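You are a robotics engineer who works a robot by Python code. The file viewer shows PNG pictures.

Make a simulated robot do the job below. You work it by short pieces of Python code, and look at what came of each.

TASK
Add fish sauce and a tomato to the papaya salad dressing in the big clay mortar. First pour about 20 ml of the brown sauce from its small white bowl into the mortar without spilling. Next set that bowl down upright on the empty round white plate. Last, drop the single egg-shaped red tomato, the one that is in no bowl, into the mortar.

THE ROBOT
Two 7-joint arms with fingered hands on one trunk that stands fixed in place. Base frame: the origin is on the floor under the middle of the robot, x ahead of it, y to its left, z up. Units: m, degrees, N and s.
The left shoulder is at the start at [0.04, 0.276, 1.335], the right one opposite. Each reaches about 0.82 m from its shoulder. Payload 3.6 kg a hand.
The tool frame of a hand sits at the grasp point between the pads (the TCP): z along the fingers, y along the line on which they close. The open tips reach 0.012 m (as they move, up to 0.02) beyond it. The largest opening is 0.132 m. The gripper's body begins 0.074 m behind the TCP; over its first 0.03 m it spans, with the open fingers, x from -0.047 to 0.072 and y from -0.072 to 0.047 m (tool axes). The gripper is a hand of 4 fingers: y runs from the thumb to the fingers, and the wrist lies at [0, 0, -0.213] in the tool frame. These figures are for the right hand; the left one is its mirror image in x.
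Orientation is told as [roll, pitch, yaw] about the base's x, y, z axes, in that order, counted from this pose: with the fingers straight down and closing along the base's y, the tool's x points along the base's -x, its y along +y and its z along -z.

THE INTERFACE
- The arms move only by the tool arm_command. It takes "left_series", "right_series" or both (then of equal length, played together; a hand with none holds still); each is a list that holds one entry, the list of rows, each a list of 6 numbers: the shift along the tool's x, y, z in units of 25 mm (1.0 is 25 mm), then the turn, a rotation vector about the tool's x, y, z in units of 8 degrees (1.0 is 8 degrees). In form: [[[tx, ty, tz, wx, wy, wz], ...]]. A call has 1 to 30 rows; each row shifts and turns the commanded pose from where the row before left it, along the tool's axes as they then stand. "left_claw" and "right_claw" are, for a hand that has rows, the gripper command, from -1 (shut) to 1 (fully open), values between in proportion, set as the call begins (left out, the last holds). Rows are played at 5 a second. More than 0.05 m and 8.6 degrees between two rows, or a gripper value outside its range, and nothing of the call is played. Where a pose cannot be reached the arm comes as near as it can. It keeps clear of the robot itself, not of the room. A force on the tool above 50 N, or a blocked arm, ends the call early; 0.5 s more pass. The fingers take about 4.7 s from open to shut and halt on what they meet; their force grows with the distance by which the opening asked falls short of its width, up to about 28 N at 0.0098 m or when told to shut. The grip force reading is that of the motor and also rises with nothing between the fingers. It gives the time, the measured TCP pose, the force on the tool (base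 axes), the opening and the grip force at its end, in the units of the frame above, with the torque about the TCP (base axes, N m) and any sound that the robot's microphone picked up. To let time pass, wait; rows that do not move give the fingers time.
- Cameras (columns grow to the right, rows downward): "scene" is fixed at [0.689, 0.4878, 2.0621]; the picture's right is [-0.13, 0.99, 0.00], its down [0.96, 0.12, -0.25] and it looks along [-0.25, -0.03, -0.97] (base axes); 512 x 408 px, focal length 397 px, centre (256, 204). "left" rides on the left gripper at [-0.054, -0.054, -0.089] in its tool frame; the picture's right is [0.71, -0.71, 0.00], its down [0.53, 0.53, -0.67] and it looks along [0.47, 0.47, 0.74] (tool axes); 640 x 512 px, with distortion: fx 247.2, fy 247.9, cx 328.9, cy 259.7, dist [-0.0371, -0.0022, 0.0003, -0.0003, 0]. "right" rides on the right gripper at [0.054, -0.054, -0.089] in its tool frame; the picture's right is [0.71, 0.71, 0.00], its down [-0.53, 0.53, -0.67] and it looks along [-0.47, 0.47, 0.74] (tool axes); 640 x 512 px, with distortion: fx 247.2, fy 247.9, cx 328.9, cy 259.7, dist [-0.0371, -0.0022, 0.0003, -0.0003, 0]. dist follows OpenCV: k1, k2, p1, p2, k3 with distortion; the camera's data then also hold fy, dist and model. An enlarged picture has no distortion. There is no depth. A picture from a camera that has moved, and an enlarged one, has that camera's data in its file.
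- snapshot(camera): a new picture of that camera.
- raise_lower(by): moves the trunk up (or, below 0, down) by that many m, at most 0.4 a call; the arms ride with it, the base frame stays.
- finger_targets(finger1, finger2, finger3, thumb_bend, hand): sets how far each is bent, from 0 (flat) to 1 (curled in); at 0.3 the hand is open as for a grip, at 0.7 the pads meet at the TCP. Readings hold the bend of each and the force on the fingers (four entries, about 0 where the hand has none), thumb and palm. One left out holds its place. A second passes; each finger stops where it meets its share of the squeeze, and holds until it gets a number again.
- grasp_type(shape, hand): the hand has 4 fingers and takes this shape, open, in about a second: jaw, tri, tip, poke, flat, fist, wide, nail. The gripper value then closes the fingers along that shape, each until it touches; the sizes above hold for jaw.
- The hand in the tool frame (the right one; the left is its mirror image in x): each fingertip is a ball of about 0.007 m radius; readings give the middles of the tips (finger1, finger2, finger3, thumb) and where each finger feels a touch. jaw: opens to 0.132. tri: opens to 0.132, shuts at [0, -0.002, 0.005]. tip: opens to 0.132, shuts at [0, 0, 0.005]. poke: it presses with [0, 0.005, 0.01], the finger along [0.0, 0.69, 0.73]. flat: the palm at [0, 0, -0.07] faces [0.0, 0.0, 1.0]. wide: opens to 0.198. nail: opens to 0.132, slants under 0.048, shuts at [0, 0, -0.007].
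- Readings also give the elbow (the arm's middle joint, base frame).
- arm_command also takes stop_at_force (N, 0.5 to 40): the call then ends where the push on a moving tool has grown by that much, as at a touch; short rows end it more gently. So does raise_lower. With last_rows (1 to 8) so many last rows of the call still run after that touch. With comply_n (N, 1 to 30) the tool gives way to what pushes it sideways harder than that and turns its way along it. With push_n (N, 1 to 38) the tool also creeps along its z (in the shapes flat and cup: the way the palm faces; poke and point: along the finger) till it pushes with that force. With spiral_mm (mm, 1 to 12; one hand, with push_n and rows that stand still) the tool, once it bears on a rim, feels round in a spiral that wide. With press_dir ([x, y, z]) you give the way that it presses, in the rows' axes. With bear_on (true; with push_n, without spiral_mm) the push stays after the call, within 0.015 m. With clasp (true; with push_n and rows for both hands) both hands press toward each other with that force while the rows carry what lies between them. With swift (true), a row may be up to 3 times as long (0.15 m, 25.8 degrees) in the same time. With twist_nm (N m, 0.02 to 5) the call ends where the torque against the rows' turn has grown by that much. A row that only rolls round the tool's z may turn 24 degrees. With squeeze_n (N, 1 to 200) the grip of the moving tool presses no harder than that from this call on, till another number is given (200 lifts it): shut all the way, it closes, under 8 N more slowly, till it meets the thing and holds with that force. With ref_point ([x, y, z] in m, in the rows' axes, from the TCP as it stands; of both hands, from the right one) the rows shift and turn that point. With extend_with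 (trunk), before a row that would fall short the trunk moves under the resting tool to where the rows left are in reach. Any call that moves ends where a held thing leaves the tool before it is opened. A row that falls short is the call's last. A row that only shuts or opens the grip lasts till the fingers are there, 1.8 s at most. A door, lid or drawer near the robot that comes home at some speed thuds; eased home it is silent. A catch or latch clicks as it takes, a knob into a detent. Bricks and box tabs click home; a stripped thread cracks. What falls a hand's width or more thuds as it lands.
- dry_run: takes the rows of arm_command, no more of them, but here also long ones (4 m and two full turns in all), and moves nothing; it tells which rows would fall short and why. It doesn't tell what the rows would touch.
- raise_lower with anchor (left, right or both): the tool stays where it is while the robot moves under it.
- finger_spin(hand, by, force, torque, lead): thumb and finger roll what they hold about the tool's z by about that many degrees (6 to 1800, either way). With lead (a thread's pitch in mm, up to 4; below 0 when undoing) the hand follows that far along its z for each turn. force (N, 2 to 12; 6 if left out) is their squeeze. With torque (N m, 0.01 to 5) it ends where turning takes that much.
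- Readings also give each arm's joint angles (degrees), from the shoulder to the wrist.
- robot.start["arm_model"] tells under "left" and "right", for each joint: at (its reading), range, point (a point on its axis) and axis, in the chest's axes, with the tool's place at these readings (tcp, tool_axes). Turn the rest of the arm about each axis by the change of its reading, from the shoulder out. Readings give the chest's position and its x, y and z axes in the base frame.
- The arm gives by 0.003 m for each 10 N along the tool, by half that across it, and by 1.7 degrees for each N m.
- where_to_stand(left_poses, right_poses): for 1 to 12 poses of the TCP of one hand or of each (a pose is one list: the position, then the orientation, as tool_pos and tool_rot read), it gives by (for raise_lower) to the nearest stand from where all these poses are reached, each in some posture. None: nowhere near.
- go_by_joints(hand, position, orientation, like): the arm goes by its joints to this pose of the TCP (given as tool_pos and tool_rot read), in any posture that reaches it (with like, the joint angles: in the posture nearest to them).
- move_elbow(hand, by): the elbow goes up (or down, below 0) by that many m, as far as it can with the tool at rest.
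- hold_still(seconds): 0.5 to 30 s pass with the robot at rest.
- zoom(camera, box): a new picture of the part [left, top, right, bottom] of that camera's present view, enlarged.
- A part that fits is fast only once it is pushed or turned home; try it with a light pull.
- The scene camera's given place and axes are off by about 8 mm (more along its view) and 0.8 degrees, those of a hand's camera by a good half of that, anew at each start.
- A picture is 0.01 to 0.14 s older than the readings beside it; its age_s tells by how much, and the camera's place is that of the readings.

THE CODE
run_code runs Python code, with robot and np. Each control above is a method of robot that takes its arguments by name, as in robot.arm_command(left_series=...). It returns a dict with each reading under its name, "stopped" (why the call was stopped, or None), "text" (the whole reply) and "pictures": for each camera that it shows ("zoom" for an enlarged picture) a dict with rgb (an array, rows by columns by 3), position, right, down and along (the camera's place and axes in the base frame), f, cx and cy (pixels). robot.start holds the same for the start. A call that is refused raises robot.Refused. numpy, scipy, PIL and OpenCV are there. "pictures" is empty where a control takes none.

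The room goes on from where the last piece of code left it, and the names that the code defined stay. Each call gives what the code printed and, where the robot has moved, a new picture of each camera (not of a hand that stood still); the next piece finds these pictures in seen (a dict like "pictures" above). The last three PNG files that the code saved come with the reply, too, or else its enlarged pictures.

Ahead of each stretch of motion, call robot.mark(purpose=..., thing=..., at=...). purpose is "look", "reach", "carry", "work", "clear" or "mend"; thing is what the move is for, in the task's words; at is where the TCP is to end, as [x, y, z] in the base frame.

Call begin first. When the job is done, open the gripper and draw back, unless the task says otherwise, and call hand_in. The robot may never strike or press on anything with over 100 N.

Request:
begin()

```text
The code runs in /workdir/runs/start0.
clock: 0.0
left_tool_pos: [0.2775, 0.3132, 1.3653]
left_tool_rot: [-0.2, 0.0, 0.1]
left_ft_force: [0.0, 0.7, -0.6]
left_moment: [0.02, 0.01, -0.03]
left_finger_gap: 0.1319
left_finger_force: 0.0
left_shape: jaw
left_bend: [0.3, 0.3, 0.3, 0.3]
left_finger forces: [0.1, 0.0, 0.0, 0.0, 0.0, 0.1]
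left_fingertips: [[-0.0728, -0.0001, 0.0045], [0.0005, 0.0732, 0.0049], [0.0738, 0.0005, 0.0051], [-0.0005, -0.0736, 0.0055]]
left_joint angles: [92.2, 87.5, -42.1, 122.0, -49.1, 114.1, -21.3]
left_elbow: [0.1613, 0.542, 1.4452]
right_tool_pos: [0.3489, 0.0659, 1.3336]
right_tool_rot: [0.0, 0.1, 0.1]
right_ft_force: [0.4, 0.5, -0.1]
right_moment: [0.01, 0.01, 0.0]
right_finger_gap: 0.1318
right_finger_force: 0.1
right_shape: jaw
right_bend: [0.3, 0.3, 0.3, 0.3]
right_finger forces: [0.0, 0.1, 0.0, 0.0, 0.0, 0.0]
right_fingertips: [[0.0723, 0.0006, 0.0056], [0.0008, 0.0726, 0.0044], [-0.0714, 0.0002, 0.0042], [0.0005, -0.0726, 0.0044]]
right_joint angles: [112.0, 16.5, -58.0, 78.0, 108.2, -106.5, 0.5]
right_elbow: [0.3241, -0.2076, 1.4583]
trunk travel left (down, up): [-0.591, 0.085]
chest position: [0.0008, 0.0011, 1.3149]
chest axes: [[1.0, 0.0003, -0.0025], [-0.0003, 1.0, -0.0001], [0.0025, 0.0001, 1.0]]
at 0 s; pictures: scene, right, left
```

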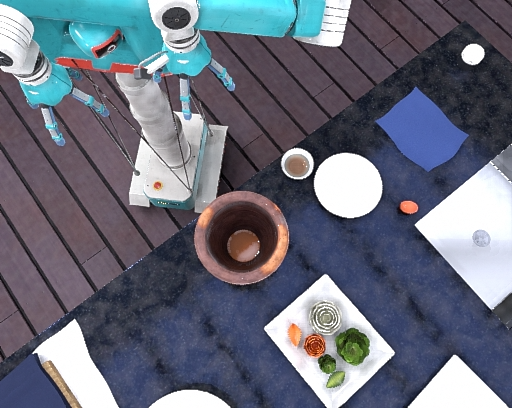

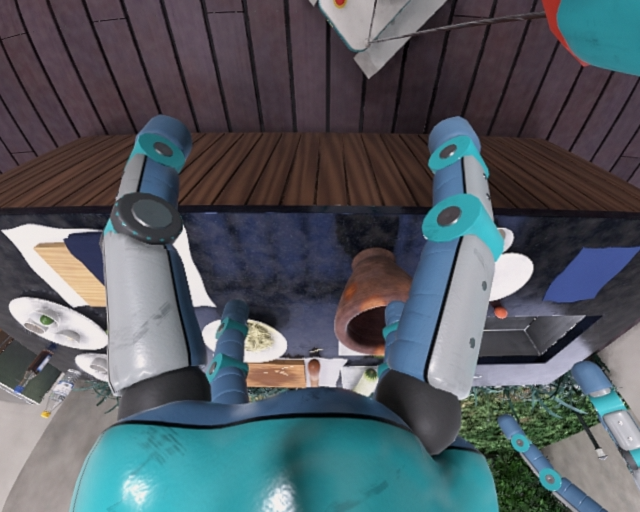

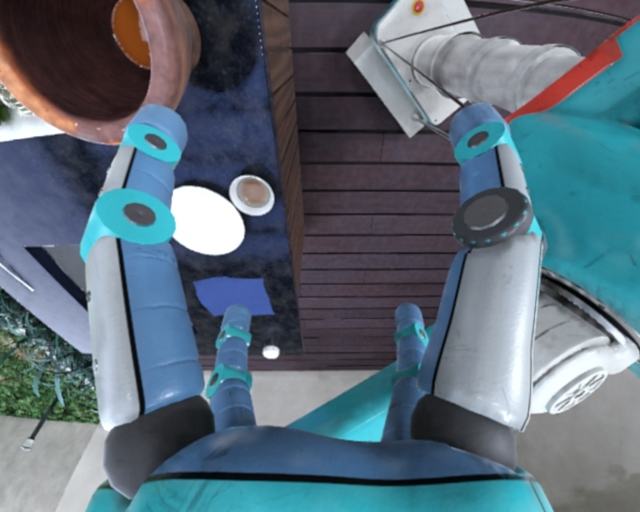

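```python
import json
from PIL import Image
s=robot.start
print(s.keys())
for k,p in s['pictures'].items():
    print(k,{a:b for a,b in p.items() if a!='rgb'})
print(json.dumps(s['arm_model'],default=str))
z1=robot.zoom(camera='scene',box=[260,130,430,240])
z2=robot.zoom(camera='scene',box=[180,180,310,295])
z3=robot.zoom(camera='left',box=[160,160,290,265])
for z in (z1,z2,z3):
    print({a:b for a,b in z['pictures']['zoom'].items() if a!='rgb'}, z['pictures']['zoom']['rgb'].shape)
```

```text
dict_keys(['stopped', 'text', 'clock', 'left_tool_pos', 'left_tool_rot', 'left_ft_force', 'left_moment', 'left_finger_gap', 'left_finger_force', 'left_shape', 'left_bend', 'left_finger forces', 'left_fingertips', 'left_joint angles', 'left_elbow', 'right_tool_pos', 'right_tool_rot', 'right_ft_force', 'right_moment', 'right_finger_gap', 'right_finger_force', 'right_shape', 'right_bend', 'right_finger forces', 'right_fingertips', 'right_joint angles', 'right_elbow', 'trunk travel left (down, up)', 'chest position', 'chest axes', 'pictures', 'arm_model'])
scene {'position': array([0.689 , 0.4878, 2.0621]), 'right': array([-0.1284,  0.9917,  0.    ]), 'down': array([ 0.9596,  0.1243, -0.2526]), 'along': array([-0.2505, -0.0324, -0.9676]), 'f': 397.2, 'cx': 256.0, 'cy': 204.0, 'age_s': 0.022}
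right {'position': array([0.2946, 0.0121, 1.4233]), 'right': array([-0.7079,  0.7063,  0.0025]), 'down': array([0.5266, 0.5255, 0.6682]), 'along': array([ 0.4707,  0.4744, -0.7439]), 'f': 247.2, 'cx': 328.9, 'cy': 259.7, 'fy': 247.9, 'dist': array([-0.0371, -0.0022,  0.0003, -0.0003,  0.    ]), 'model': 'radial', 'age_s': 0.025}
left {'position': array([0.3308, 0.2604, 1.4553]), 'right': array([-7.051e-01, -7.091e-01,  5.000e-04]), 'down': array([-0.528 ,  0.5256,  0.667 ]), 'along': array([-0.4733,  0.47  , -0.745 ]), 'f': 247.2, 'cx': 328.9, 'cy': 259.7, 'fy': 247.9, 'dist': array([-0.0371, -0.0022,  0.0003, -0.0003,  0.    ]), 'model': 'radial', 'age_s': 0.033}
{"left": {"at": [92.24, 87.52, -42.05, 121.99, -49.06, 114.06, -21.29], "range": [[-66.0, 170.0], [-23.0, 147.0], [-147.0, 147.0], [2.0, 144.0], [-164.0, 164.0], [-115.0, 115.0], [-172.0, 172.0]], "point": [[0.019, 0.2145, 0.0015], [0.0391, 0.2764, 0.0215], [0.0705, 0.3602, 0.0487], [0.1615, 0.5429, 0.1318], [0.2096, 0.48, 0.1871], [0.2745, 0.3136, 0.2676], [0.2747, 0.3135, 0.2126]], "axis": [[0.0002, -0.9553, -0.2956], [-0.0399, -0.2953, 0.9546], [-0.3361, -0.8957, -0.2912], [0.7254, -0.049, -0.6866], [-0.3314, 0.8494, -0.4108], [0.931, 0.3649, 0.0033], [-0.0043, 0.002, 1.0]], "slides": [false, false, false, false, false, false, false], "tcp": [0.2754, 0.3132, 0.0547], "tool_axes": [[-1.0, -0.002, -0.0043], [-0.002, 1.0, -0.002], [0.0043, -0.002, -1.0]]}, "right": {"at": [112.0, 16.53, -57.99, 77.96, 108.25, -106.52, 0.51], "range": [[-66.0, 170.0], [-23.0, 147.0], [-147.0, 147.0], [2.0, 144.0], [-164.0, 164.0], [-115.0, 115.0], [-172.0, 172.0]], "point": [[0.019, -0.2147, 0.0015], [0.0376, -0.2745, 0.0279], [0.1244, -0.2631, 0.0611], [0.3208, -0.2088, 0.145], [0.3476, -0.1228, 0.18], [0.3456, 0.065, 0.2358],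 [0.3458, 0.065, 0.1808]], "axis": [[-0.0002, -0.9554, 0.2955], [0.3753, -0.274, -0.8855], [0.9269, 0.1216, 0.3552], [-0.3127, -0.2734, 0.9097], [-0.0098, 0.9586, 0.2847], [1.0, 0.0095, 0.0024], [0.0024, 0.0003, -1.0]], "slides": [false, false, false, false, false, false, false], "tcp": [0.3461, 0.065, 0.0229], "tool_axes": [[-1.0, -0.0006, -0.0024], [-0.0006, 1.0, 0.0003], [0.0024, 0.0003, -1.0]]}}
{'position': array([0.689 , 0.4878, 2.0621]), 'right': array([-0.1284,  0.9917,  0.    ]), 'down': array([ 0.9596,  0.1243, -0.2526]), 'along': array([-0.2505, -0.0324, -0.9676]), 'f': 1196.4, 'cx': -12.0, 'cy': 261.2, 'age_s': 0.022} (408, 512, 3)
{'position': array([0.689 , 0.4878, 2.0621]), 'right': array([-0.1284,  0.9917,  0.    ]), 'down': array([ 0.9596,  0.1243, -0.2526]), 'along': array([-0.2505, -0.0324, -0.9676]), 'f': 1409.3, 'cx': 295.0, 'cy': 85.1, 'age_s': 0.022} (408, 512, 3)
{'position': array([0.3308, 0.2604, 1.4553]), 'right': array([-7.051e-01, -7.091e-01,  5.000e-04]), 'down': array([-0.528 ,  0.5256,  0.667 ]), 'along': array([-0.4733,  0.47  , -0.745 ]), 'f': 1177.6, 'cx': 825.1, 'cy': 486.4, 'age_s': 0.033} (512, 640, 3)
at 0 s; pictures: 002_zoom.png, 003_zoom.png, 004_zoom.png
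```

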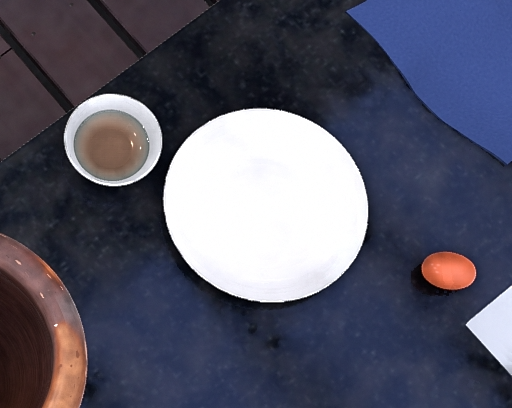

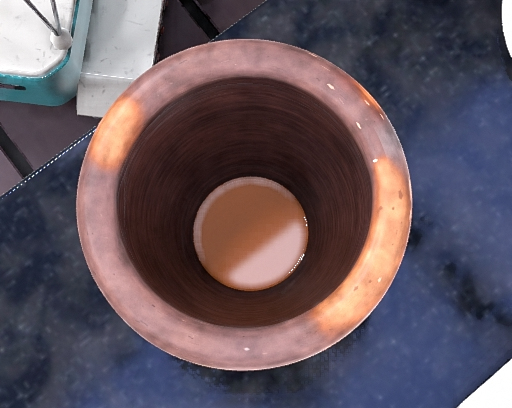

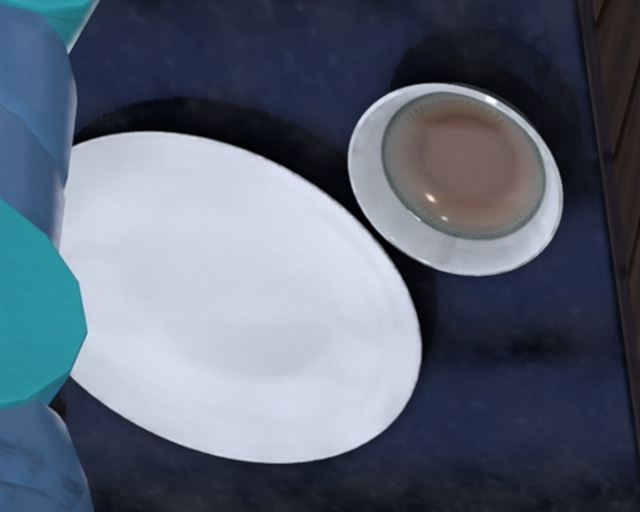

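```python
import cv2
from scipy.spatial.transform import Rotation as Rot
from scipy.optimize import least_squares
def ray(p,u,v):
    if 'dist' in p and p.get('dist') is not None:
        K=np.array([[p['f'],0,p['cx']],[0,p.get('fy',p['f']),p['cy']],[0,0,1]])
        x,y=cv2.undistortPoints(np.array([[[u,v]]],float),K,np.array(p['dist'],float))[0,0]
    else:
        x=(u-p['cx'])/p['f']; y=(v-p['cy'])/p.get('fy',p['f'])
    d=p['along']+x*p['right']+y*p['down']
    return np.array(p['position']),d/np.linalg.norm(d)
def proj(p,P):
    P=np.atleast_2d(P)-p['position']
    x=P@p['right']/(P@p['along']); y=P@p['down']/(P@p['along'])
    if 'dist' in p and p.get('dist') is not None:
        k1,k2,p1,p2,k3=p['dist']; r2=x*x+y*y; a=1+k1*r2+k2*r2*r2+k3*r2**3
        x,y=x*a+2*p1*x*y+p2*(r2+2*x*x), y*a+p1*(r2+2*y*y)+2*p2*x*y
    return np.c_[p['cx']+p['f']*x,p['cy']+p.get('fy',p['f'])*y]
def atz(p,u,v,z):
    o,d=ray(p,u,v); return o+d*(z-o[2])/d[2]
def tri(*rs):
    A=np.zeros((3,3));b=np.zeros(3)
    for o,d in rs:
        M=np.eye(3)-np.outer(d,d);A+=M;b+=M@o
    P=np.linalg.solve(A,b)
    return P,[np.linalg.norm(np.cross(P-o,d)) for o,d in rs]
def Z(cam,box): return robot.zoom(camera=cam,box=box)['pictures']['zoom']
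np.set_printoptions(precision=4,suppress=True)
Z1,Z2,Z3=[z['pictures']['zoom'] for z in (z1,z2,z3)]
print('bowl rim',tri(ray(Z1,113,140),ray(Z3,456,179)))
print('liquid',tri(ray(Z1,112,145),ray(Z3,464,166)))
Z4=Z('right',[470,215,570,330])
Z5=Z('right',[310,230,450,370])
Z6=Z('left',[0,0,220,176])
```

```text
bowl rim (array([0.2695, 0.5558, 0.9666]), [np.float64(0.00048663448374915115), np.float64(0.0004866344837489286)])
liquid (array([0.269 , 0.5563, 0.9519]), [np.float64(0.00024984047543134586), np.float64(0.00024984047543127923)])
at 0 s; pictures: 005_zoom.png, 006_zoom.png, 007_zoom.png
```

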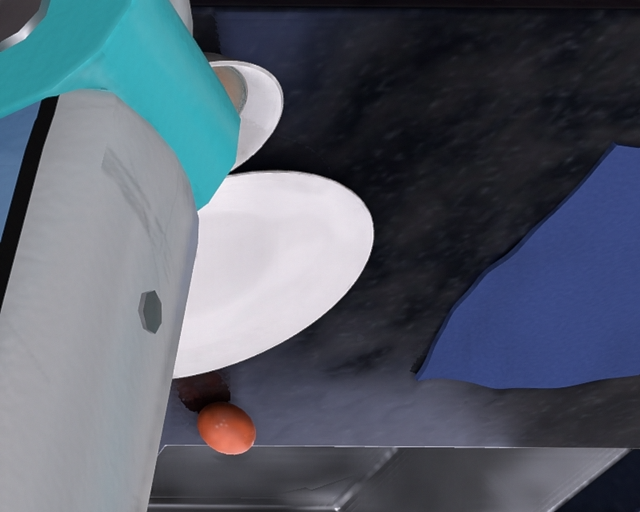

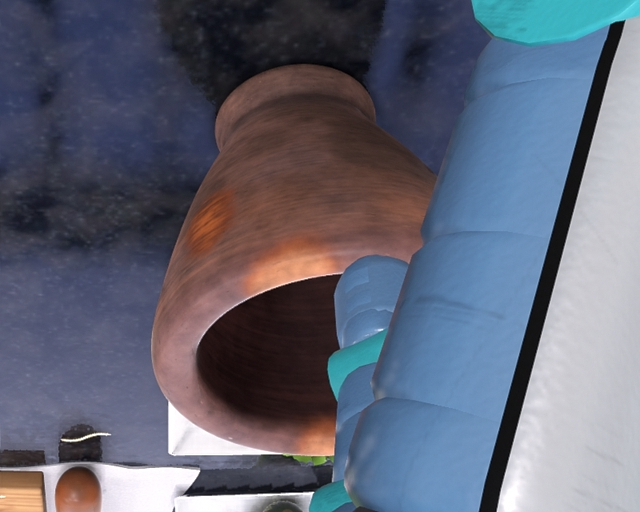

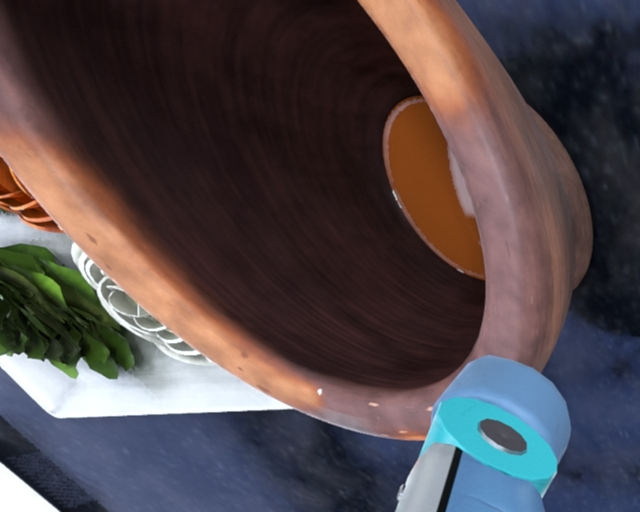

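```python
S0=s['pictures']
print('tomato',tri(ray(Z1,449,270.5),ray(Z4,227,428)))
print('cloth corner',tri(ray(Z1,347,11),ray(Z4,616,145)))
print('cloth corner2',tri(ray(Z1,509,163),ray(Z4,418,378)))
print('cloth corner L',tri(ray(Z1,347,11),ray(S0['left'],262,278)))
print('cloth corner2 L',tri(ray(Z1,509,163),ray(S0['left'],194,281)))
print('sink corner',tri(ray(Z1,466,324),ray(Z4,163,446)))
Z7=Z('right',[200,300,400,400])
Z8=Z('scene',[276,146,318,182])
Z9=Z('left',[222,168,282,222])
```

```text
tomato (array([0.356 , 0.8902, 0.945 ]), [np.float64(0.004074435052220036), np.float64(0.004074435052219818)])
cloth corner (array([0.0874, 0.7827, 0.9315]), [np.float64(0.0031969294682260996), np.float64(0.0031969294682261365)])
cloth corner2 (array([0.234 , 0.9509, 0.9318]), [np.float64(0.004488665300623688), np.float64(0.0044886653006236555)])
cloth corner L (array([0.0909, 0.7806, 0.9404]), [np.float64(0.0021140192171096566), np.float64(0.0021140192171096367)])
cloth corner2 L (array([0.2306, 0.9519, 0.932 ]), [np.float64(0.0012709403388062883), np.float64(0.0012709403388063802)])
sink corner (array([0.403 , 0.9144, 0.9262]), [np.float64(0.00534513423266567), np.float64(0.005345134232665588)])
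at 0 s; pictures: 008_zoom.png, 009_zoom.png, 010_zoom.png
```

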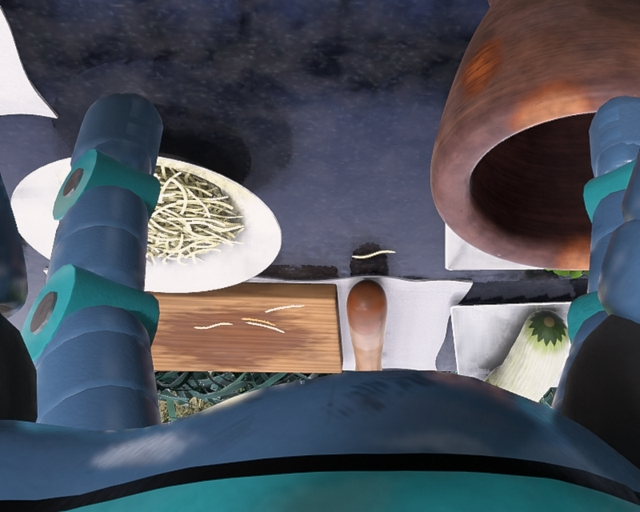

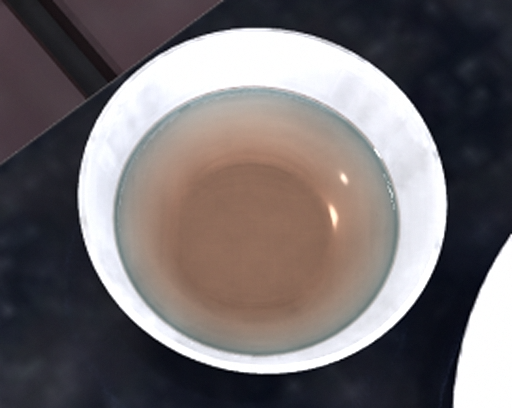

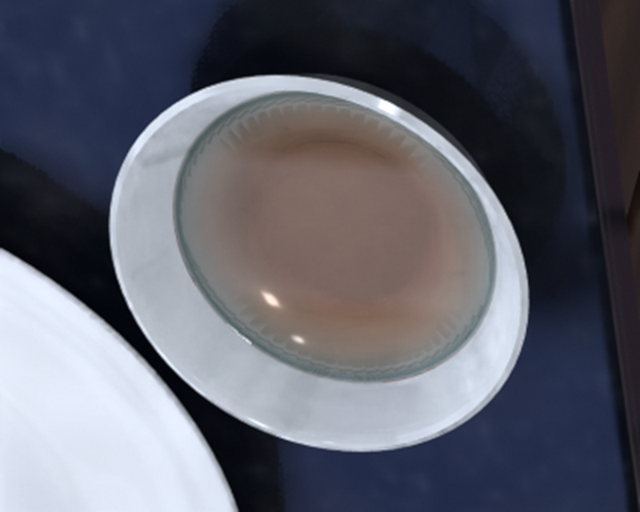

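```python
def fitcirc(views,x0,fixz=None):
    def res(x):
        r=[]
        z=x[2] if fixz is None else fixz
        for p,pts in views:
            for u,v in pts:
                P=atz(p,u,v,z); r.append(np.hypot(P[0]-x[0],P[1]-x[1])-x[3])
        if fixz is not None: r.append(x[2]-fixz)
        return r
    o=least_squares(res,x0); return o.x,np.sqrt(np.mean(o.fun**2))
rim8=[(78,200),(253,28),(447,205),(265,374),(130,80),(392,78),(395,325),(135,325)]
rim9=[(109,225),(275,74),(529,305),(365,452),(160,114),(190,387),(480,411),(460,152)]
liq8=[(114,220),(255,86),(400,222),(258,356)]
liq9=[(174,210),(300,91),(496,268),(365,382),(240,328)]
bot8=[(176,235),(252,163),(332,235),(252,306)]
print('rim',fitcirc([(Z8,rim8[:4]),(Z9,rim9[:4])],[.27,.556,.96,.045]))
print('liq',fitcirc([(Z8,liq8),(Z9,liq9)],[.27,.556,.96,.045]))
for z in (.93,.935): print('bot',fitcirc([(Z8,bot8)],[.27,.556,.96,.045],z))
pl1=[(164,205),(262,108),(368,208),(270,302)]
pl3=[(145,131),(422,340),(280,463),(75,380),(330,198),(160,434)]
print('plate',fitcirc([(Z1,pl1),(Z3,pl3)],[.3,.7,.96,.1]))
print('plate',fitcirc([(Z1,pl1),(Z3,pl3),(Z4,[(290,170),(374,235),(180,378),(300,330)])],[.3,.7,.96,.1]))
mo2=[(77,205),(245,39),(411,205),(245,370)]
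mi2=[(117,203),(245,76),(373,203),(245,327)]
mi6=[(360,0),(420,90),(485,270),(400,389),(290,362),(150,243),(30,75)]
mo6=[(0,157),(200,352),(300,411),(400,440)]
mi5=[(197,360),(335,274),(260,297),(335,418),(250,404)]
print('m in',fitcirc([(Z2,mi2),(Z6,mi6)],[.45,.42,1.1,.1]))
print('m in',fitcirc([(Z2,mi2),(Z6,mi6),(Z5,mi5)],[.45,.42,1.1,.1]))
print('m out',fitcirc([(Z2,mo2),(Z6,mo6)],[.45,.42,1.1,.1]))
print('m liq',fitcirc([(Z2,[(193,233),(251,177),(309,233),(251,291)]),(Z6,[(383,150),(415,96),(420,240),(483,279)])],[.45,.42,1.0,.04]))
print('m base',fitcirc([(Z5,[(215,130),(300,64),(375,115),(245,82),(350,76)])],[.45,.42,1.0,.04],0.928))
for uv in [(0,361),(195,217),(300,141),(467,21)]: print('edge',atz(S0['scene'],*uv,0.928))
for uv in [(258,0),(275,150),(290,270)]: print('edgeL',atz(S0['left'],*uv,0.928))
```

```text
rim (array([0.2688, 0.5562, 0.969 , 0.0474]), np.float64(0.0004293659871771383))
liq (array([0.2686, 0.5564, 0.9528, 0.0372]), np.float64(0.0005090080618575913))
bot (array([0.2646, 0.5572, 0.93  , 0.0205]), np.float64(0.0002609968885645068))
bot (array([0.2664, 0.5569, 0.935 , 0.0204]), np.float64(0.00025984417728196755))
plate (array([0.3101, 0.71  , 0.9554, 0.0984]), np.float64(0.0004834747488740763))
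plate (array([0.3091, 0.7149, 0.9458, 0.0989]), np.float64(0.003669219795713813))
m in (array([0.5308, 0.434 , 1.135 , 0.0845]), np.float64(0.001027656456756604))
m in (array([0.5322, 0.4373, 1.1244, 0.085 ]), np.float64(0.005354098900490414))
m out (array([0.5324, 0.4336, 1.1406, 0.1107]), np.float64(0.0003511891953819678))
m liq (array([0.5323, 0.4347, 0.9953, 0.0438]), np.float64(0.0009020969672670224))
m base (array([0.5336, 0.4284, 0.928 , 0.0602]), np.float64(0.00018683994871167414))
edge [ 0.9138 -0.1735  0.928 ]
edge [0.4573 0.2779 0.928 ]
edge [0.1792 0.5584 0.928 ]
edge [-0.3247  1.0702  0.928 ]
edgeL [0.4461 0.2969 0.928 ]
edgeL [0.2892 0.4581 0.928 ]
edgeL [0.0484 0.704  0.928 ]
at 0 s; pictures: none, as the robot has not moved
```

```python
Za=Z('scene',[130,20,250,125])
Zb=Z('scene',[10,55,125,150])
Zc=Z('right',[470,345,640,512])
R0=np.array([[-1,0,0],[0,1,0],[0,0,-1.]])
def rpy2R(r): return Rot.from_euler('xyz',r,degrees=True).as_matrix()@R0
def R2rpy(R): return Rot.from_matrix(R@R0.T).as_euler('xyz',degrees=True)
AM=s['arm_model']['left']
def fk(q,chest=None,axes=None):
    chest=np.array(s['chest position']) if chest is None else np.array(chest)
    C=np.array(s['chest axes']).T if axes is None else np.array(axes).T
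    R=np.eye(3);t=np.zeros(3);pts=[]
    for i in range(7):
        p=np.array(AM['point'][i]);a=np.array(AM['axis'][i]);a/=np.linalg.norm(a)
        pts.append(R@p+t)
        Ri=Rot.from_rotvec(a*np.radians(q[i]-AM['at'][i])).as_matrix()
        t=R@(p-Ri@p)+t;R=R@Ri
    tcp=R@np.array(AM['tcp'])+t
    return C@tcp+chest, C@R@np.array(AM['tool_axes']).T, np.array(pts)@C.T+chest
p,R,pts=fk(s['left_joint angles']);print(p,R2rpy(R),pts)
print(np.linalg.norm(pts[3]-pts[1]),np.linalg.norm(pts[5]-pts[3]))
print(robot.where_to_stand(left_poses=[[0.269,0.556,0.965,0,0,30],[0.31,0.71,0.975,0,0,30]])['text'])
print(robot.where_to_stand(left_poses=[[0.356,0.89,0.945,0,0,0]])['text'])
```

```text
[0.2763 0.3146 1.3685] [-0.0447 -0.0341  0.1387] [[0.0197 0.2156 1.3163]
 [0.0399 0.2775 1.3363]
 [0.0713 0.3613 1.3634]
 [0.1626 0.544  1.4461]
 [0.2109 0.4811 1.5012]
 [0.2762 0.3147 1.5814]
 [0.2762 0.3147 1.5264]]
0.3133213227444472 0.2894639265277998
by: -0.1
by: None
at 0 s; pictures: scene, 011_zoom.png, 012_zoom.png, 013_zoom.png
```

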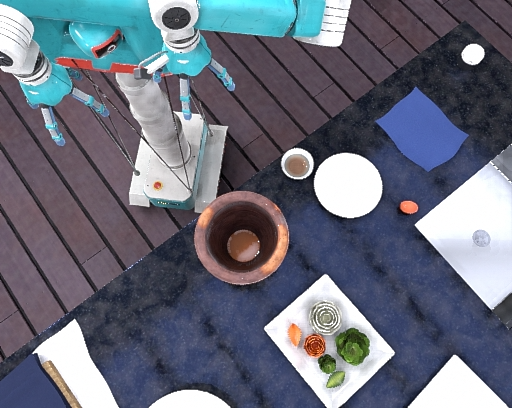

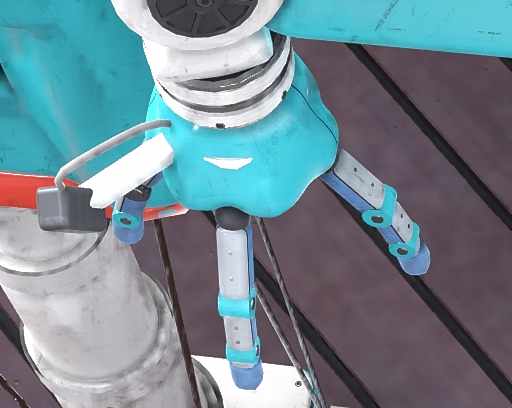

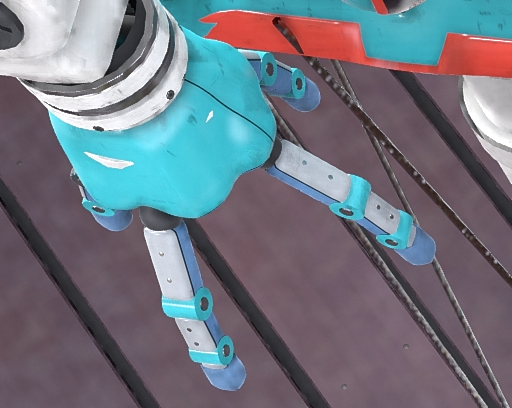

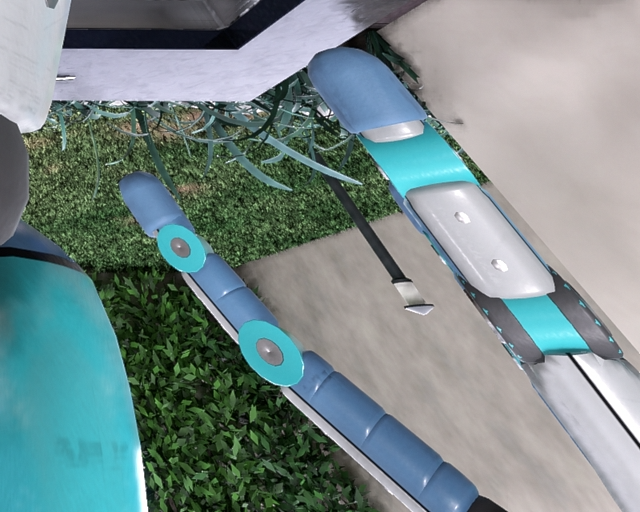

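```python
pL=np.array(s['left_tool_pos']);RL=rpy2R(s['left_tool_rot'])
def onplane(p,u,v,P0,n):
    o,d=ray(p,u,v);return o+d*((P0-o)@n)/(d@n)
# left camera, finger1 (tool -x): disc faces toward tool -y
for uv in [(139,214),(154,141)]:
    print('f1',RL.T@(onplane(S0['left'],*uv,pL+RL@[0,-0.009,0],RL[:,1])-pL))
for uv in [(228,378),(232,337)]:
    print('f2 mid',RL.T@(onplane(S0['left'],*uv,pL+RL@[0,0,0],RL[:,0])-pL))
for uv in [(212,380),(220,337)]:
    print('f2 disc',RL.T@(onplane(S0['left'],*uv,pL+RL@[-0.009,0,0],RL[:,0])-pL))
for uv in [(269,353),(181,248)]:
    print('f? from right',RL.T@(onplane(Zc,*uv,pL+RL@[0,-0.009,0],RL[:,1])-pL))
for uv in [(137,188),(490,515)]:
    print('f? from right',RL.T@(onplane(Zc,*uv,pL+RL@[0,0,0],RL[:,1])-pL))
```

```text
f1 [-0.0619 -0.009  -0.0486]
f1 [-0.0715 -0.009  -0.0249]
f2 mid [-0.      0.0716 -0.0386]
f2 mid [-0.      0.0829 -0.0109]
f2 disc [-0.009   0.0675 -0.0434]
f2 disc [-0.009   0.0769 -0.0173]
f? from right [-0.0684 -0.009  -0.0403]
f? from right [-0.0779 -0.009  -0.0136]
f? from right [-0.0846  0.      0.0069]
f? from right [-0.0415  0.     -0.0707]
at 0 s; pictures: none, as the robot has not moved
```

```python
def tiltR(yaw,daz,ang):
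    # hand (top) leans toward azimuth daz by ang
    d=np.array([np.cos(np.radians(daz)),np.sin(np.radians(daz)),0])
    ax=np.cross([0,0,1],d)
    return Rot.from_rotvec(ax*np.radians(ang)).as_matrix()@rpy2R([0,0,yaw])
def pose(p,R): return [float(x) for x in list(p)+list(R2rpy(R))]
for yaw in (18,108,-72,-162):
    for ang in (22,25,28,31,35,40):
        print(yaw,ang,robot.where_to_stand(left_poses=[pose([0.356,0.89,0.95],tiltR(yaw,243,ang))])['text'],end=' | ')
    print()
for daz in (-105,-15,165,75):
    d=np.array([np.cos(np.radians(daz)),np.sin(np.radians(daz)),0])
    ps=[pose(np.array([0.532,0.434,1.2])-0.05*d,tiltR(30,daz,a)) for a in (0,25,50)]
    print(daz,robot.where_to_stand(left_poses=ps)['text'],robot.where_to_stand(left_poses=ps+[[0.269,0.556,0.965,0,0,30],[0.31,0.71,0.975,0,0,30],pose([0.356,0.89,0.95],tiltR(18,243,31))])['text'])
```

```text
18 22 by: None | 18 25 by: None | 18 28 by: None | 18 31 by: None | 18 35 by: -0.2 | 18 40 by: -0.2 | 
108 22 by: None | 108 25 by: None | 108 28 by: None | 108 31 by: None | 108 35 by: -0.2 | 108 40 by: -0.2 | 
-72 22 by: None | -72 25 by: None | -72 28 by: None | -72 31 by: None | -72 35 by: -0.2 | -72 40 by: -0.2 | 
-162 22 by: None | -162 25 by: None | -162 28 by: None | -162 31 by: None | -162 35 by: -0.2 | -162 40 by: -0.2 | 
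-105 by: 0.0 by: None
-15 by: None by: None
165 by: 0.0 by: None
75 by: None by: None
at 0 s; pictures: scene
```

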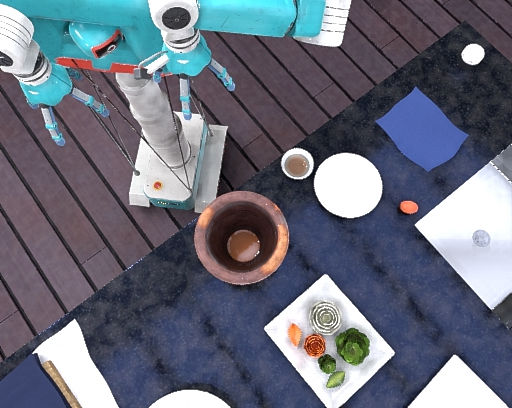

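```python
lo=np.array([r[0] for r in AM['range']]);hi=np.array([r[1] for r in AM['range']])
def ik(p,R,q0,dz=0):
    ch=np.array(s['chest position'])+[0,0,dz]
    def res(q):
        pp,RR,_=fk(q,ch)
        return np.r_[(pp-p)*10,Rot.from_matrix(RR@R.T).as_rotvec()*2,(q-q0)*2e-5]
    o=least_squares(res,np.clip(q0,lo+.01,hi-.01),bounds=(lo,hi),x_scale=50)
    pp,RR,pts=fk(o.x,ch)
    return o.x,np.linalg.norm(pp-p),np.degrees(np.linalg.norm(Rot.from_matrix(RR@R.T).as_rotvec())),pts
q0=np.array(s['left_joint angles'])
for dz in (-0.1,-0.15,-0.2):
    print('dz',dz)
    q=q0
    d=np.array([np.cos(np.radians(-105)),np.sin(np.radians(-105)),0])
    for nm,p,R in [('bowl',[0.269,0.556,0.965],rpy2R([0,0,30]))]+[('pour%d'%a,np.array([0.532,0.434,1.2])-0.05*d,tiltR(30,-105,a)) for a in (0,25,45)]+[('plate',[0.31,0.71,0.975],rpy2R([0,0,30]))]+[('tom%d'%a,[0.356,0.89,0.95],tiltR(18,243,a)) for a in (28,31,35)]:
        q,e,ea,pts=ik(np.array(p),R,q,dz);print(nm,q.round(0),round(e,4),round(ea,1),pts[3])
Zm0=Z('scene',[222,227,266,263])
Zb0=Z('scene',[254,130,339,198])
```

```text
dz -0.1
bowl [ 55. 116. -84. 117. -80.  57. -49.] 0.0 0.0 [0.0231 0.5761 1.3293]
pour0 [ 98.  65. -82.  48. -78. 104. -57.] 0.0 0.0 [0.2659 0.4699 1.337 ]
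pour25 [101.  69. -87.  72. -96. 100. -41.] 0.0 0.0 [0.2493 0.4824 1.3478]
pour45 [ 102.   68.  -93.   85. -112.  102.  -30.] 0.0 0.0 [0.2531 0.4776 1.3495]
plate [  74.  105. -107.   75.  -63.   64.  -83.] 0.0 0.0 [0.0775 0.5817 1.3031]
tom28 [  53.   84.  -98.   31.  -53.   43. -118.] 0.0 0.0 [0.1511 0.5726 1.2167]
tom31 [  54.   88. -101.   39.  -58.   37. -112.] 0.0 0.0 [0.1393 0.577  1.2303]
tom35 [  56.   90. -105.   46.  -65.   30. -102.] 0.0 0.0 [0.1295 0.5797 1.2425]
dz -0.15
bowl [ 62. 120. -83. 118. -76.  66. -51.] 0.0 0.0 [0.0026 0.5704 1.2901]
pour0 [105.  60. -84.  35. -79. 110. -63.] 0.0 0.0 [0.2775 0.4406 1.3104]
pour25 [107.  67. -89.  65. -95. 104. -45.] 0.0 0.0 [0.2509 0.4673 1.3203]
pour45 [ 109.   68.  -94.   80. -109.  104.  -35.] 0.0 0.0 [0.2492 0.4675 1.3227]
plate [  87.  108. -112.   76.  -66.   72.  -82.] 0.0 0.0 [0.0633 0.5799 1.2654]
tom28 [  63.   90. -105.   36.  -55.   46. -116.] 0.0 0.0 [0.142  0.5747 1.2028]
tom31 [  65.   93. -107.   43.  -60.   41. -110.] 0.0 0.0 [0.1298 0.5776 1.2136]
tom35 [  67.   95. -110.   50.  -68.   34. -102.] 0.0 0.0 [0.1177 0.5798 1.2233]
dz -0.2
bowl [ 68. 123. -80. 117. -72.  75. -52.] 0.0 0.0 [-0.0125  0.5666  1.2443]
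pour0 [112.  50. -91.  11. -80. 114. -76.] 0.0038 1.1 [0.2982 0.3816 1.2822]
pour25 [115.  64. -94.  56. -92. 106. -52.] 0.0 0.0 [0.2528 0.4439 1.2972]
pour45 [ 117.   66. -100.   74. -106.  105.  -40.] 0.0 0.0 [0.2445 0.4507 1.3009]
plate [ 101.  110. -116.   74.  -70.   81.  -82.] 0.0 0.0 [0.0544 0.5785 1.2218]
tom28 [  74.   93. -111.   37.  -57.   51. -117.] 0.0 0.0 [0.1372 0.5729 1.1792]
tom31 [  76.   96. -113.   44.  -63.   46. -111.] 0.0 0.0 [0.1225 0.5757 1.1885]
tom35 [  78.   99. -114.   51.  -71.   40. -103.] 0.0 0.0 [0.1072 0.578  1.196 ]
at 0 s; pictures: 050_zoom.png, 051_zoom.png
```

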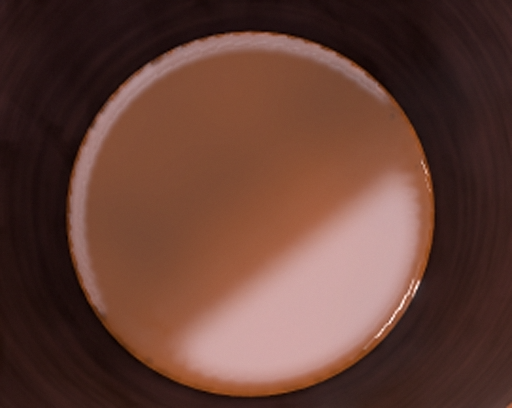

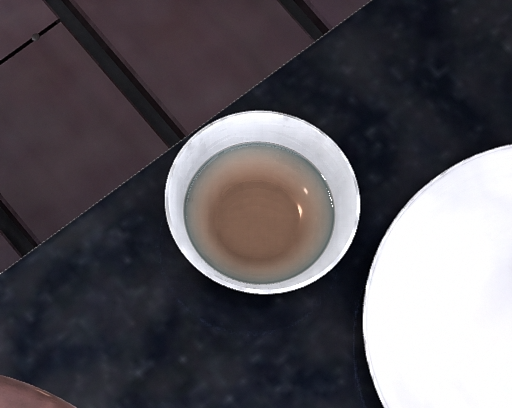

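```python
from scipy.spatial.transform import Slerp
from scipy.special import comb
last=s
def cur(r=None):
    r=last if r is None else r
    return np.array(r['left_tool_pos']),rpy2R(r['left_tool_rot'])
def rows_from(poses,start=None):
    p,R=cur() if start is None else start
    rows=[]
    for p2,R2 in poses:
        t=R.T@(np.array(p2)-p)/0.025
        w=np.degrees(Rot.from_matrix(R.T@R2).as_rotvec())/8
        rows.append([float(x) for x in np.r_[t,w]]);p,R=np.array(p2),R2
    return rows
def bez(ctrl,u):
    ctrl=np.array(ctrl,float);n=len(ctrl)-1
    return sum(comb(n,i)*np.outer((1-u)**(n-i)*u**i,ctrl[i]) for i in range(n+1))
def sm(t):
    t=np.clip(t,0,1);return t*t*(3-2*t)
def path(ctrl,R2,n,rwin=(0,1),start=None):
    p,R=cur() if start is None else start
    u=np.linspace(0,1,400);P=bez([p]+list(ctrl),u)
    L=np.r_[0,np.cumsum(np.linalg.norm(np.diff(P,axis=0),axis=1))]+u*1e-9
    t=np.arange(1,n+1)/n;ss=sm(t)*L[-1]
    Q=np.c_[[np.interp(ss,L,P[:,k]) for k in range(3)]].T
    sl=Slerp([0,1],Rot.from_matrix([R,R2]))
    Rs=sl(sm((t-rwin[0])/(rwin[1]-rwin[0]))).as_matrix()
    return list(zip(Q,Rs))
def show(r):
    for k in r:
        if k.startswith('left_') or k in('stopped','clock','chest position') or 'sound' in k: print(k,r[k])
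def play(poses,**kw):
    global last
    last=robot.arm_command(left_series=[rows_from(poses)],**kw);show(last);return last
V=[]  # hand camera views with readings
V.append(dict(r=s,full=S0['left'],zoom=Z9))
robot.mark(purpose='reach',thing='small white bowl of brown sauce',at=[0.269,0.556,0.965])
last=robot.raise_lower(by=-0.12);show(last)
f=robot.snapshot(camera='left')['pictures']['left']
u,v=proj(f,[0.269,0.556,0.955])[0]
V.append(dict(r=last,full=f,zoom=Z('left',[int(u-53),int(v-43),int(u+54),int(v+43)])))
ps=path([[0.27,0.52,1.18],[0.269,0.556,1.025]],rpy2R([0,0,30]),14,(0,0.9))
print(robot.dry_run(left_series=[rows_from(ps)])['text'])
play(ps)
print(last['text'])
```

```text
stopped None
clock 2.0
left_tool_pos [0.2773, 0.3138, 1.2474]
left_tool_rot [-0.3, 0.0, 0.1]
left_ft_force [0.5, 0.4, -0.4]
left_moment [0.01, -0.02, -0.02]
left_finger_gap 0.1319
left_finger_force 0.1
left_shape jaw
left_bend [0.3, 0.3, 0.3, 0.3]
left_finger forces [0.1, 0.0, 0.0, 0.1, 0.0, 0.1]
left_fingertips [[-0.0728, -0.0001, 0.0045], [0.0005, 0.0732, 0.0049], [0.0738, 0.0005, 0.0051], [-0.0005, -0.0736, 0.0055]]
left_joint angles [90.7, 86.9, -38.4, 122.2, -48.7, 115.3, -19.8]
left_elbow [0.1716, 0.5458, 1.3177]
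chest position [0.0042, -0.0001, 1.1924]
every row is in reach
left fingertips at the last pose, as now bent (base frame): [[0.332, 0.593, 1.021], [0.232, 0.619, 1.02], [0.206, 0.52, 1.02], [0.306, 0.493, 1.02]]
stopped None
clock 5.6
left_tool_pos [0.2694, 0.555, 1.0267]
left_tool_rot [0.1, -0.4, 30.1]
left_ft_force [0.3, 0.1, 0.1]
left_moment [0.0, 0.0, 0.01]
left_finger_gap 0.1319
left_finger_force 0.1
left_shape jaw
left_bend [0.3, 0.3, 0.3, 0.3]
left_finger forces [0.0, 0.1, 0.0, 0.1, 0.0, 0.1]
left_fingertips [[-0.0728, -0.0001, 0.0045], [0.0005, 0.0732, 0.0049], [0.0738, 0.0005, 0.0051], [-0.0005, -0.0736, 0.0055]]
left_joint angles [56.6, 124.1, -72.5, 118.3, -71.1, 68.6, -52.9]
left_elbow [-0.0079, 0.5623, 1.3356]
chest position [0.0043, 0.0001, 1.1945]
clock: 5.6
left_tool_pos: [0.2694, 0.555, 1.0267]
left_tool_rot: [0.1, -0.4, 30.1]
left_ft_force: [0.3, 0.1, 0.1]
left_moment: [0.0, 0.0, 0.01]
left_finger_gap: 0.1319
left_finger_force: 0.1
left_shape: jaw
left_bend: [0.3, 0.3, 0.3, 0.3]
left_finger forces: [0.0, 0.1, 0.0, 0.1, 0.0, 0.1]
left_fingertips: [[-0.0728, -0.0001, 0.0045], [0.0005, 0.0732, 0.0049], [0.0738, 0.0005, 0.0051], [-0.0005, -0.0736, 0.0055]]
left_joint angles: [56.6, 124.1, -72.5, 118.3, -71.1, 68.6, -52.9]
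left_elbow: [-0.0079, 0.5623, 1.3356]
right_tool_pos: [0.3493, 0.0665, 1.2134]
right_tool_rot: [0.0, 0.2, 0.1]
right_ft_force: [-0.7, 1.3, -0.7]
right_moment: [-0.03, 0.01, -0.03]
right_finger_gap: 0.1318
right_finger_force: 0.1
right_shape: jaw
right_bend: [0.3, 0.3, 0.3, 0.3]
right_finger forces: [0.0, 0.1, 0.1, 0.0, 0.0, 0.0]
right_fingertips: [[0.0723, 0.0006, 0.0056], [0.0008, 0.0726, 0.0044], [-0.0714, 0.0002, 0.0042], [0.0005, -0.0726, 0.0044]]
right_joint angles: [106.5, 11.8, -47.6, 78.4, 99.3, -115.0, 3.4]
right_elbow: [0.3364, -0.1937, 1.3038]
left joints allow a turn about the tool's z of: [120.0, -230.0]
trunk travel left (down, up): [-0.471, 0.205]
chest position: [0.0043, 0.0001, 1.1945]
chest axes: [[0.9999, 0.0001, -0.0162], [-0.0001, 1.0, -0.0001], [0.0162, 0.0001, 0.9999]]
at 6 s; pictures: scene, right, left, 054_zoom.png
```

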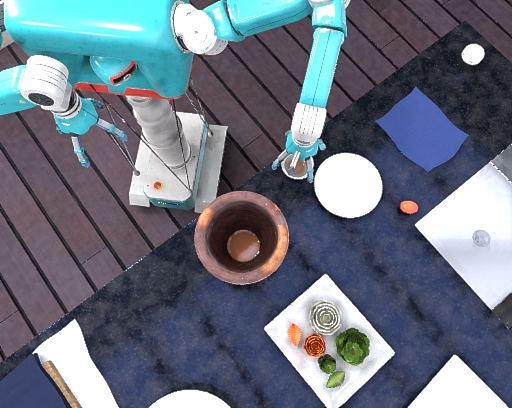

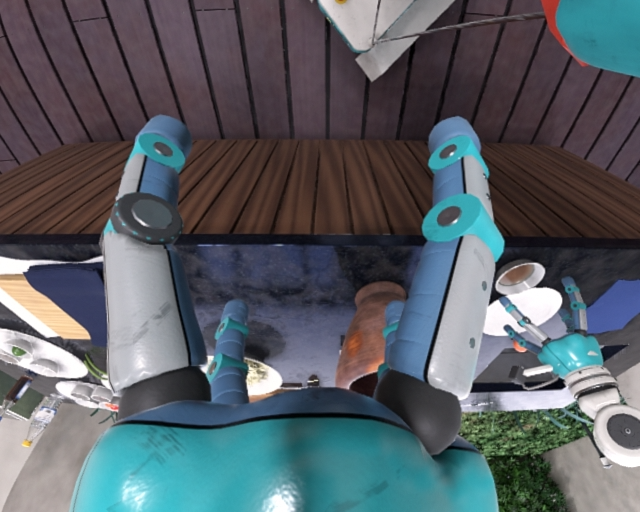

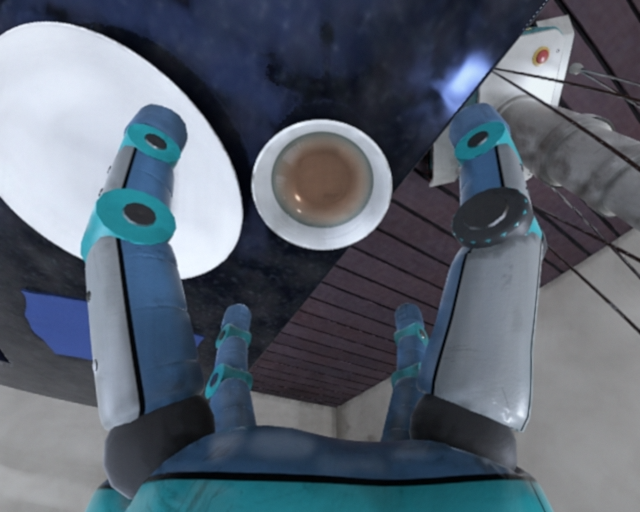

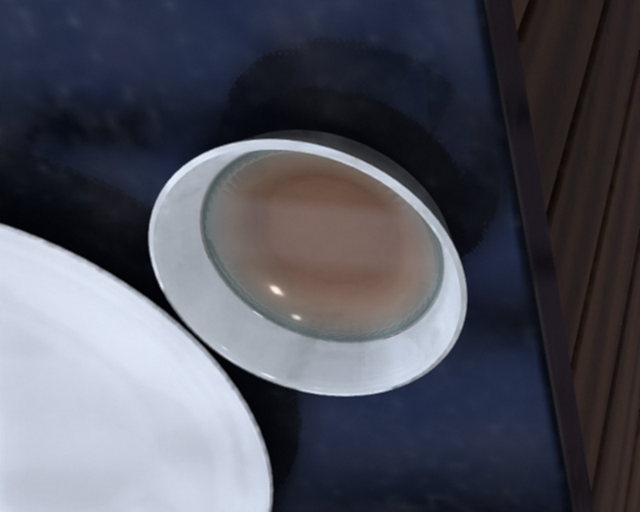

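```python
V.append(dict(r=last,full=seen['left'],zoom=Z('left',[227,108,417,260])))
Zr1=Z('right',[475,245,582,331])
Zr2=Z('right',[480,250,640,400])
R1full=seen['right']
```

```text
at 6 s; pictures: 058_zoom.png, 059_zoom.png, 060_zoom.png
```

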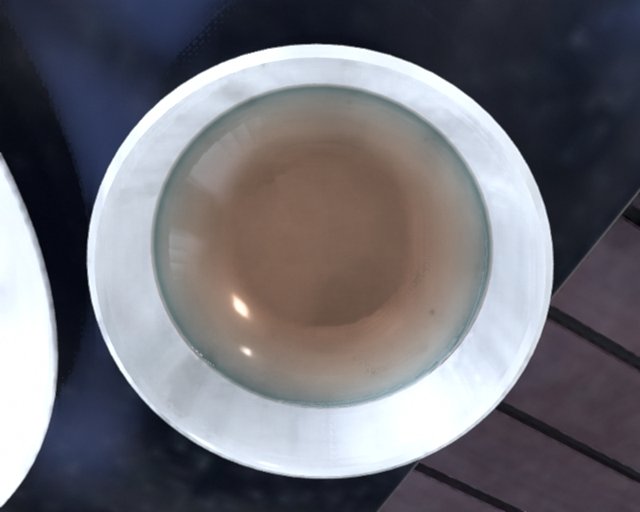

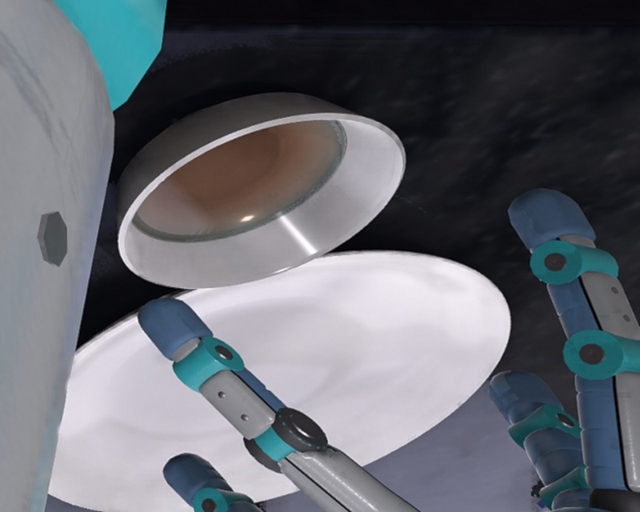

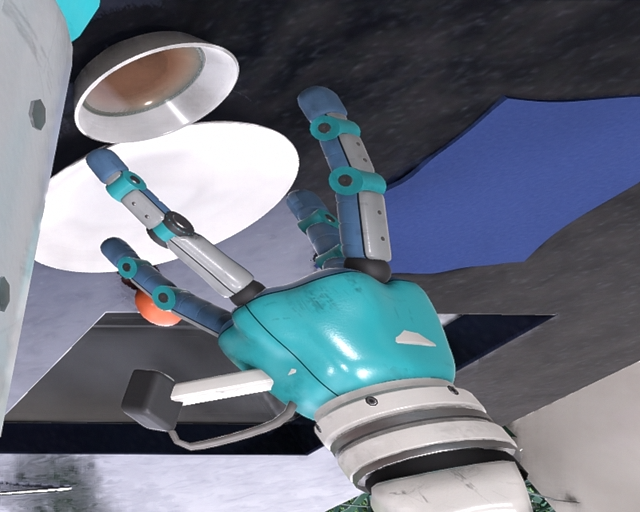

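```python
from scipy.ndimage import map_coordinates, gaussian_filter
def ell_pts(seed,n=72):
    (cx,cy),(a,b),an=cv2.fitEllipse(np.array(seed,np.float32))
    t=np.linspace(0,2*np.pi,n,endpoint=False);an=np.radians(an)
    M=np.array([[np.cos(an),-np.sin(an)],[np.sin(an),np.cos(an)]])
    P=np.c_[a/2*np.cos(t),b/2*np.sin(t)]@M.T+[cx,cy]
    N=np.c_[np.cos(t)/a,np.sin(t)/b]@M.T;N/=np.linalg.norm(N,axis=1)[:,None]
    return P,N
def refine(p,seed,sign,w=6,n=72,keep=None,thr=2.0):
    g=gaussian_filter(p['rgb'].astype(float).mean(2),1.0)
    for it in range(2):
        P,N=ell_pts(seed,n);out=[]
        ss=np.arange(-w,w+.01,.25)
        for a,b in zip(P,N):
            if keep is not None and not keep(*a): continue
            Q=a+ss[:,None]*b
            if Q.min()<0 or Q[:,0].max()>g.shape[1]-1 or Q[:,1].max()>g.shape[0]-1: continue
            d=np.gradient(map_coordinates(g,[Q[:,1],Q[:,0]],order=3),ss)*sign
            i=d.argmax()
            if d[i]>thr and 0<i<len(ss)-1: out.append(Q[i])
        seed=np.array(out)
        if keep is not None: break
        w=3
    return seed
def draw(p,sets,name):
    im=np.ascontiguousarray(p['rgb'].copy())
    for pts,c in zip(sets,[(255,0,0),(0,255,0),(255,255,0),(0,255,255),(255,0,255)]):
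        for u,v in pts: cv2.circle(im,(int(round(u)),int(round(v))),1,c,-1)
    if name: Image.fromarray(im).save(name)
    return im
E={}
E['rimS']=(Z8,refine(Z8,rim8,-1,8));E['liqS']=(Z8,refine(Z8,liq8+[(356,126),(157,318)],1,8))
E['rim0']=(Z9,refine(Z9,rim9,-1,8));E['liq0']=(Z9,refine(Z9,liq9,1,6))
z=V[1]['zoom'];E['rim1']=(z,refine(z,[(149,237),(270,139),(467,300),(345,396),(200,342),(400,184)],-1));E['liq1']=(z,refine(z,[(200,222),(350,342),(443,267),(250,302),(225,168),(410,326)],1,keep=lambda u,v:v>160+(u-230)*0.45))
z=V[2]['zoom'];E['rim2']=(z,refine(z,[(87,268),(320,44),(553,265),(320,478),(150,109),(490,413)],-1,8));E['liq2']=(z,refine(z,[(151,250),(322,84),(493,250),(322,408),(200,360),(440,130)],1,8))
z=Zr1;E['rimR']=(z,refine(z,[(118,243),(330,112),(406,160),(190,289),(220,141),(320,257)],-1,5));E['liqR']=(z,refine(z,[(131,225),(180,242),(280,217),(347,135),(325,183),(230,237)],1,5,keep=lambda u,v:v>228-(u-131)*0.47))
ims=[]
for k in 'S012R':
    im=draw(E['rim'+k][0],[E['rim'+k][1],E['liq'+k][1]],None);ims.append(cv2.resize(im,(640,512)))
Image.fromarray(np.vstack([np.hstack(ims[:3]),np.hstack(ims[3:]+[ims[0]*0])])).save('e.png')
for k in '012SR':
    print(k,fitcirc([E['rim'+k]],[.27,.556,.96,.045],0.969))
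print(fitcirc([E['rim'+k] for k in '012'],[.27,.556,.96,.045]))
print(fitcirc([E['liq'+k] for k in '012'],[.27,.556,.96,.045]))
```

```text
0 (array([0.2685, 0.5566, 0.969 , 0.0473]), np.float64(9.439931103356737e-05))
1 (array([0.271 , 0.5523, 0.969 , 0.0468]), np.float64(0.000108430871480649))
2 (array([0.2695, 0.5601, 0.969 , 0.045 ]), np.float64(8.975565145491662e-05))
S (array([0.2692, 0.5558, 0.969 , 0.0475]), np.float64(6.749678549844585e-05))
R (array([0.2716, 0.5337, 0.969 , 0.0462]), np.float64(0.0002903420189522101))
(array([0.2673, 0.561 , 0.9602, 0.0479]), np.float64(0.0015244827547830004))
(array([0.2676, 0.5608, 0.9465, 0.0371]), np.float64(0.0013747213782953301))
at 6 s; pictures: e.png
```

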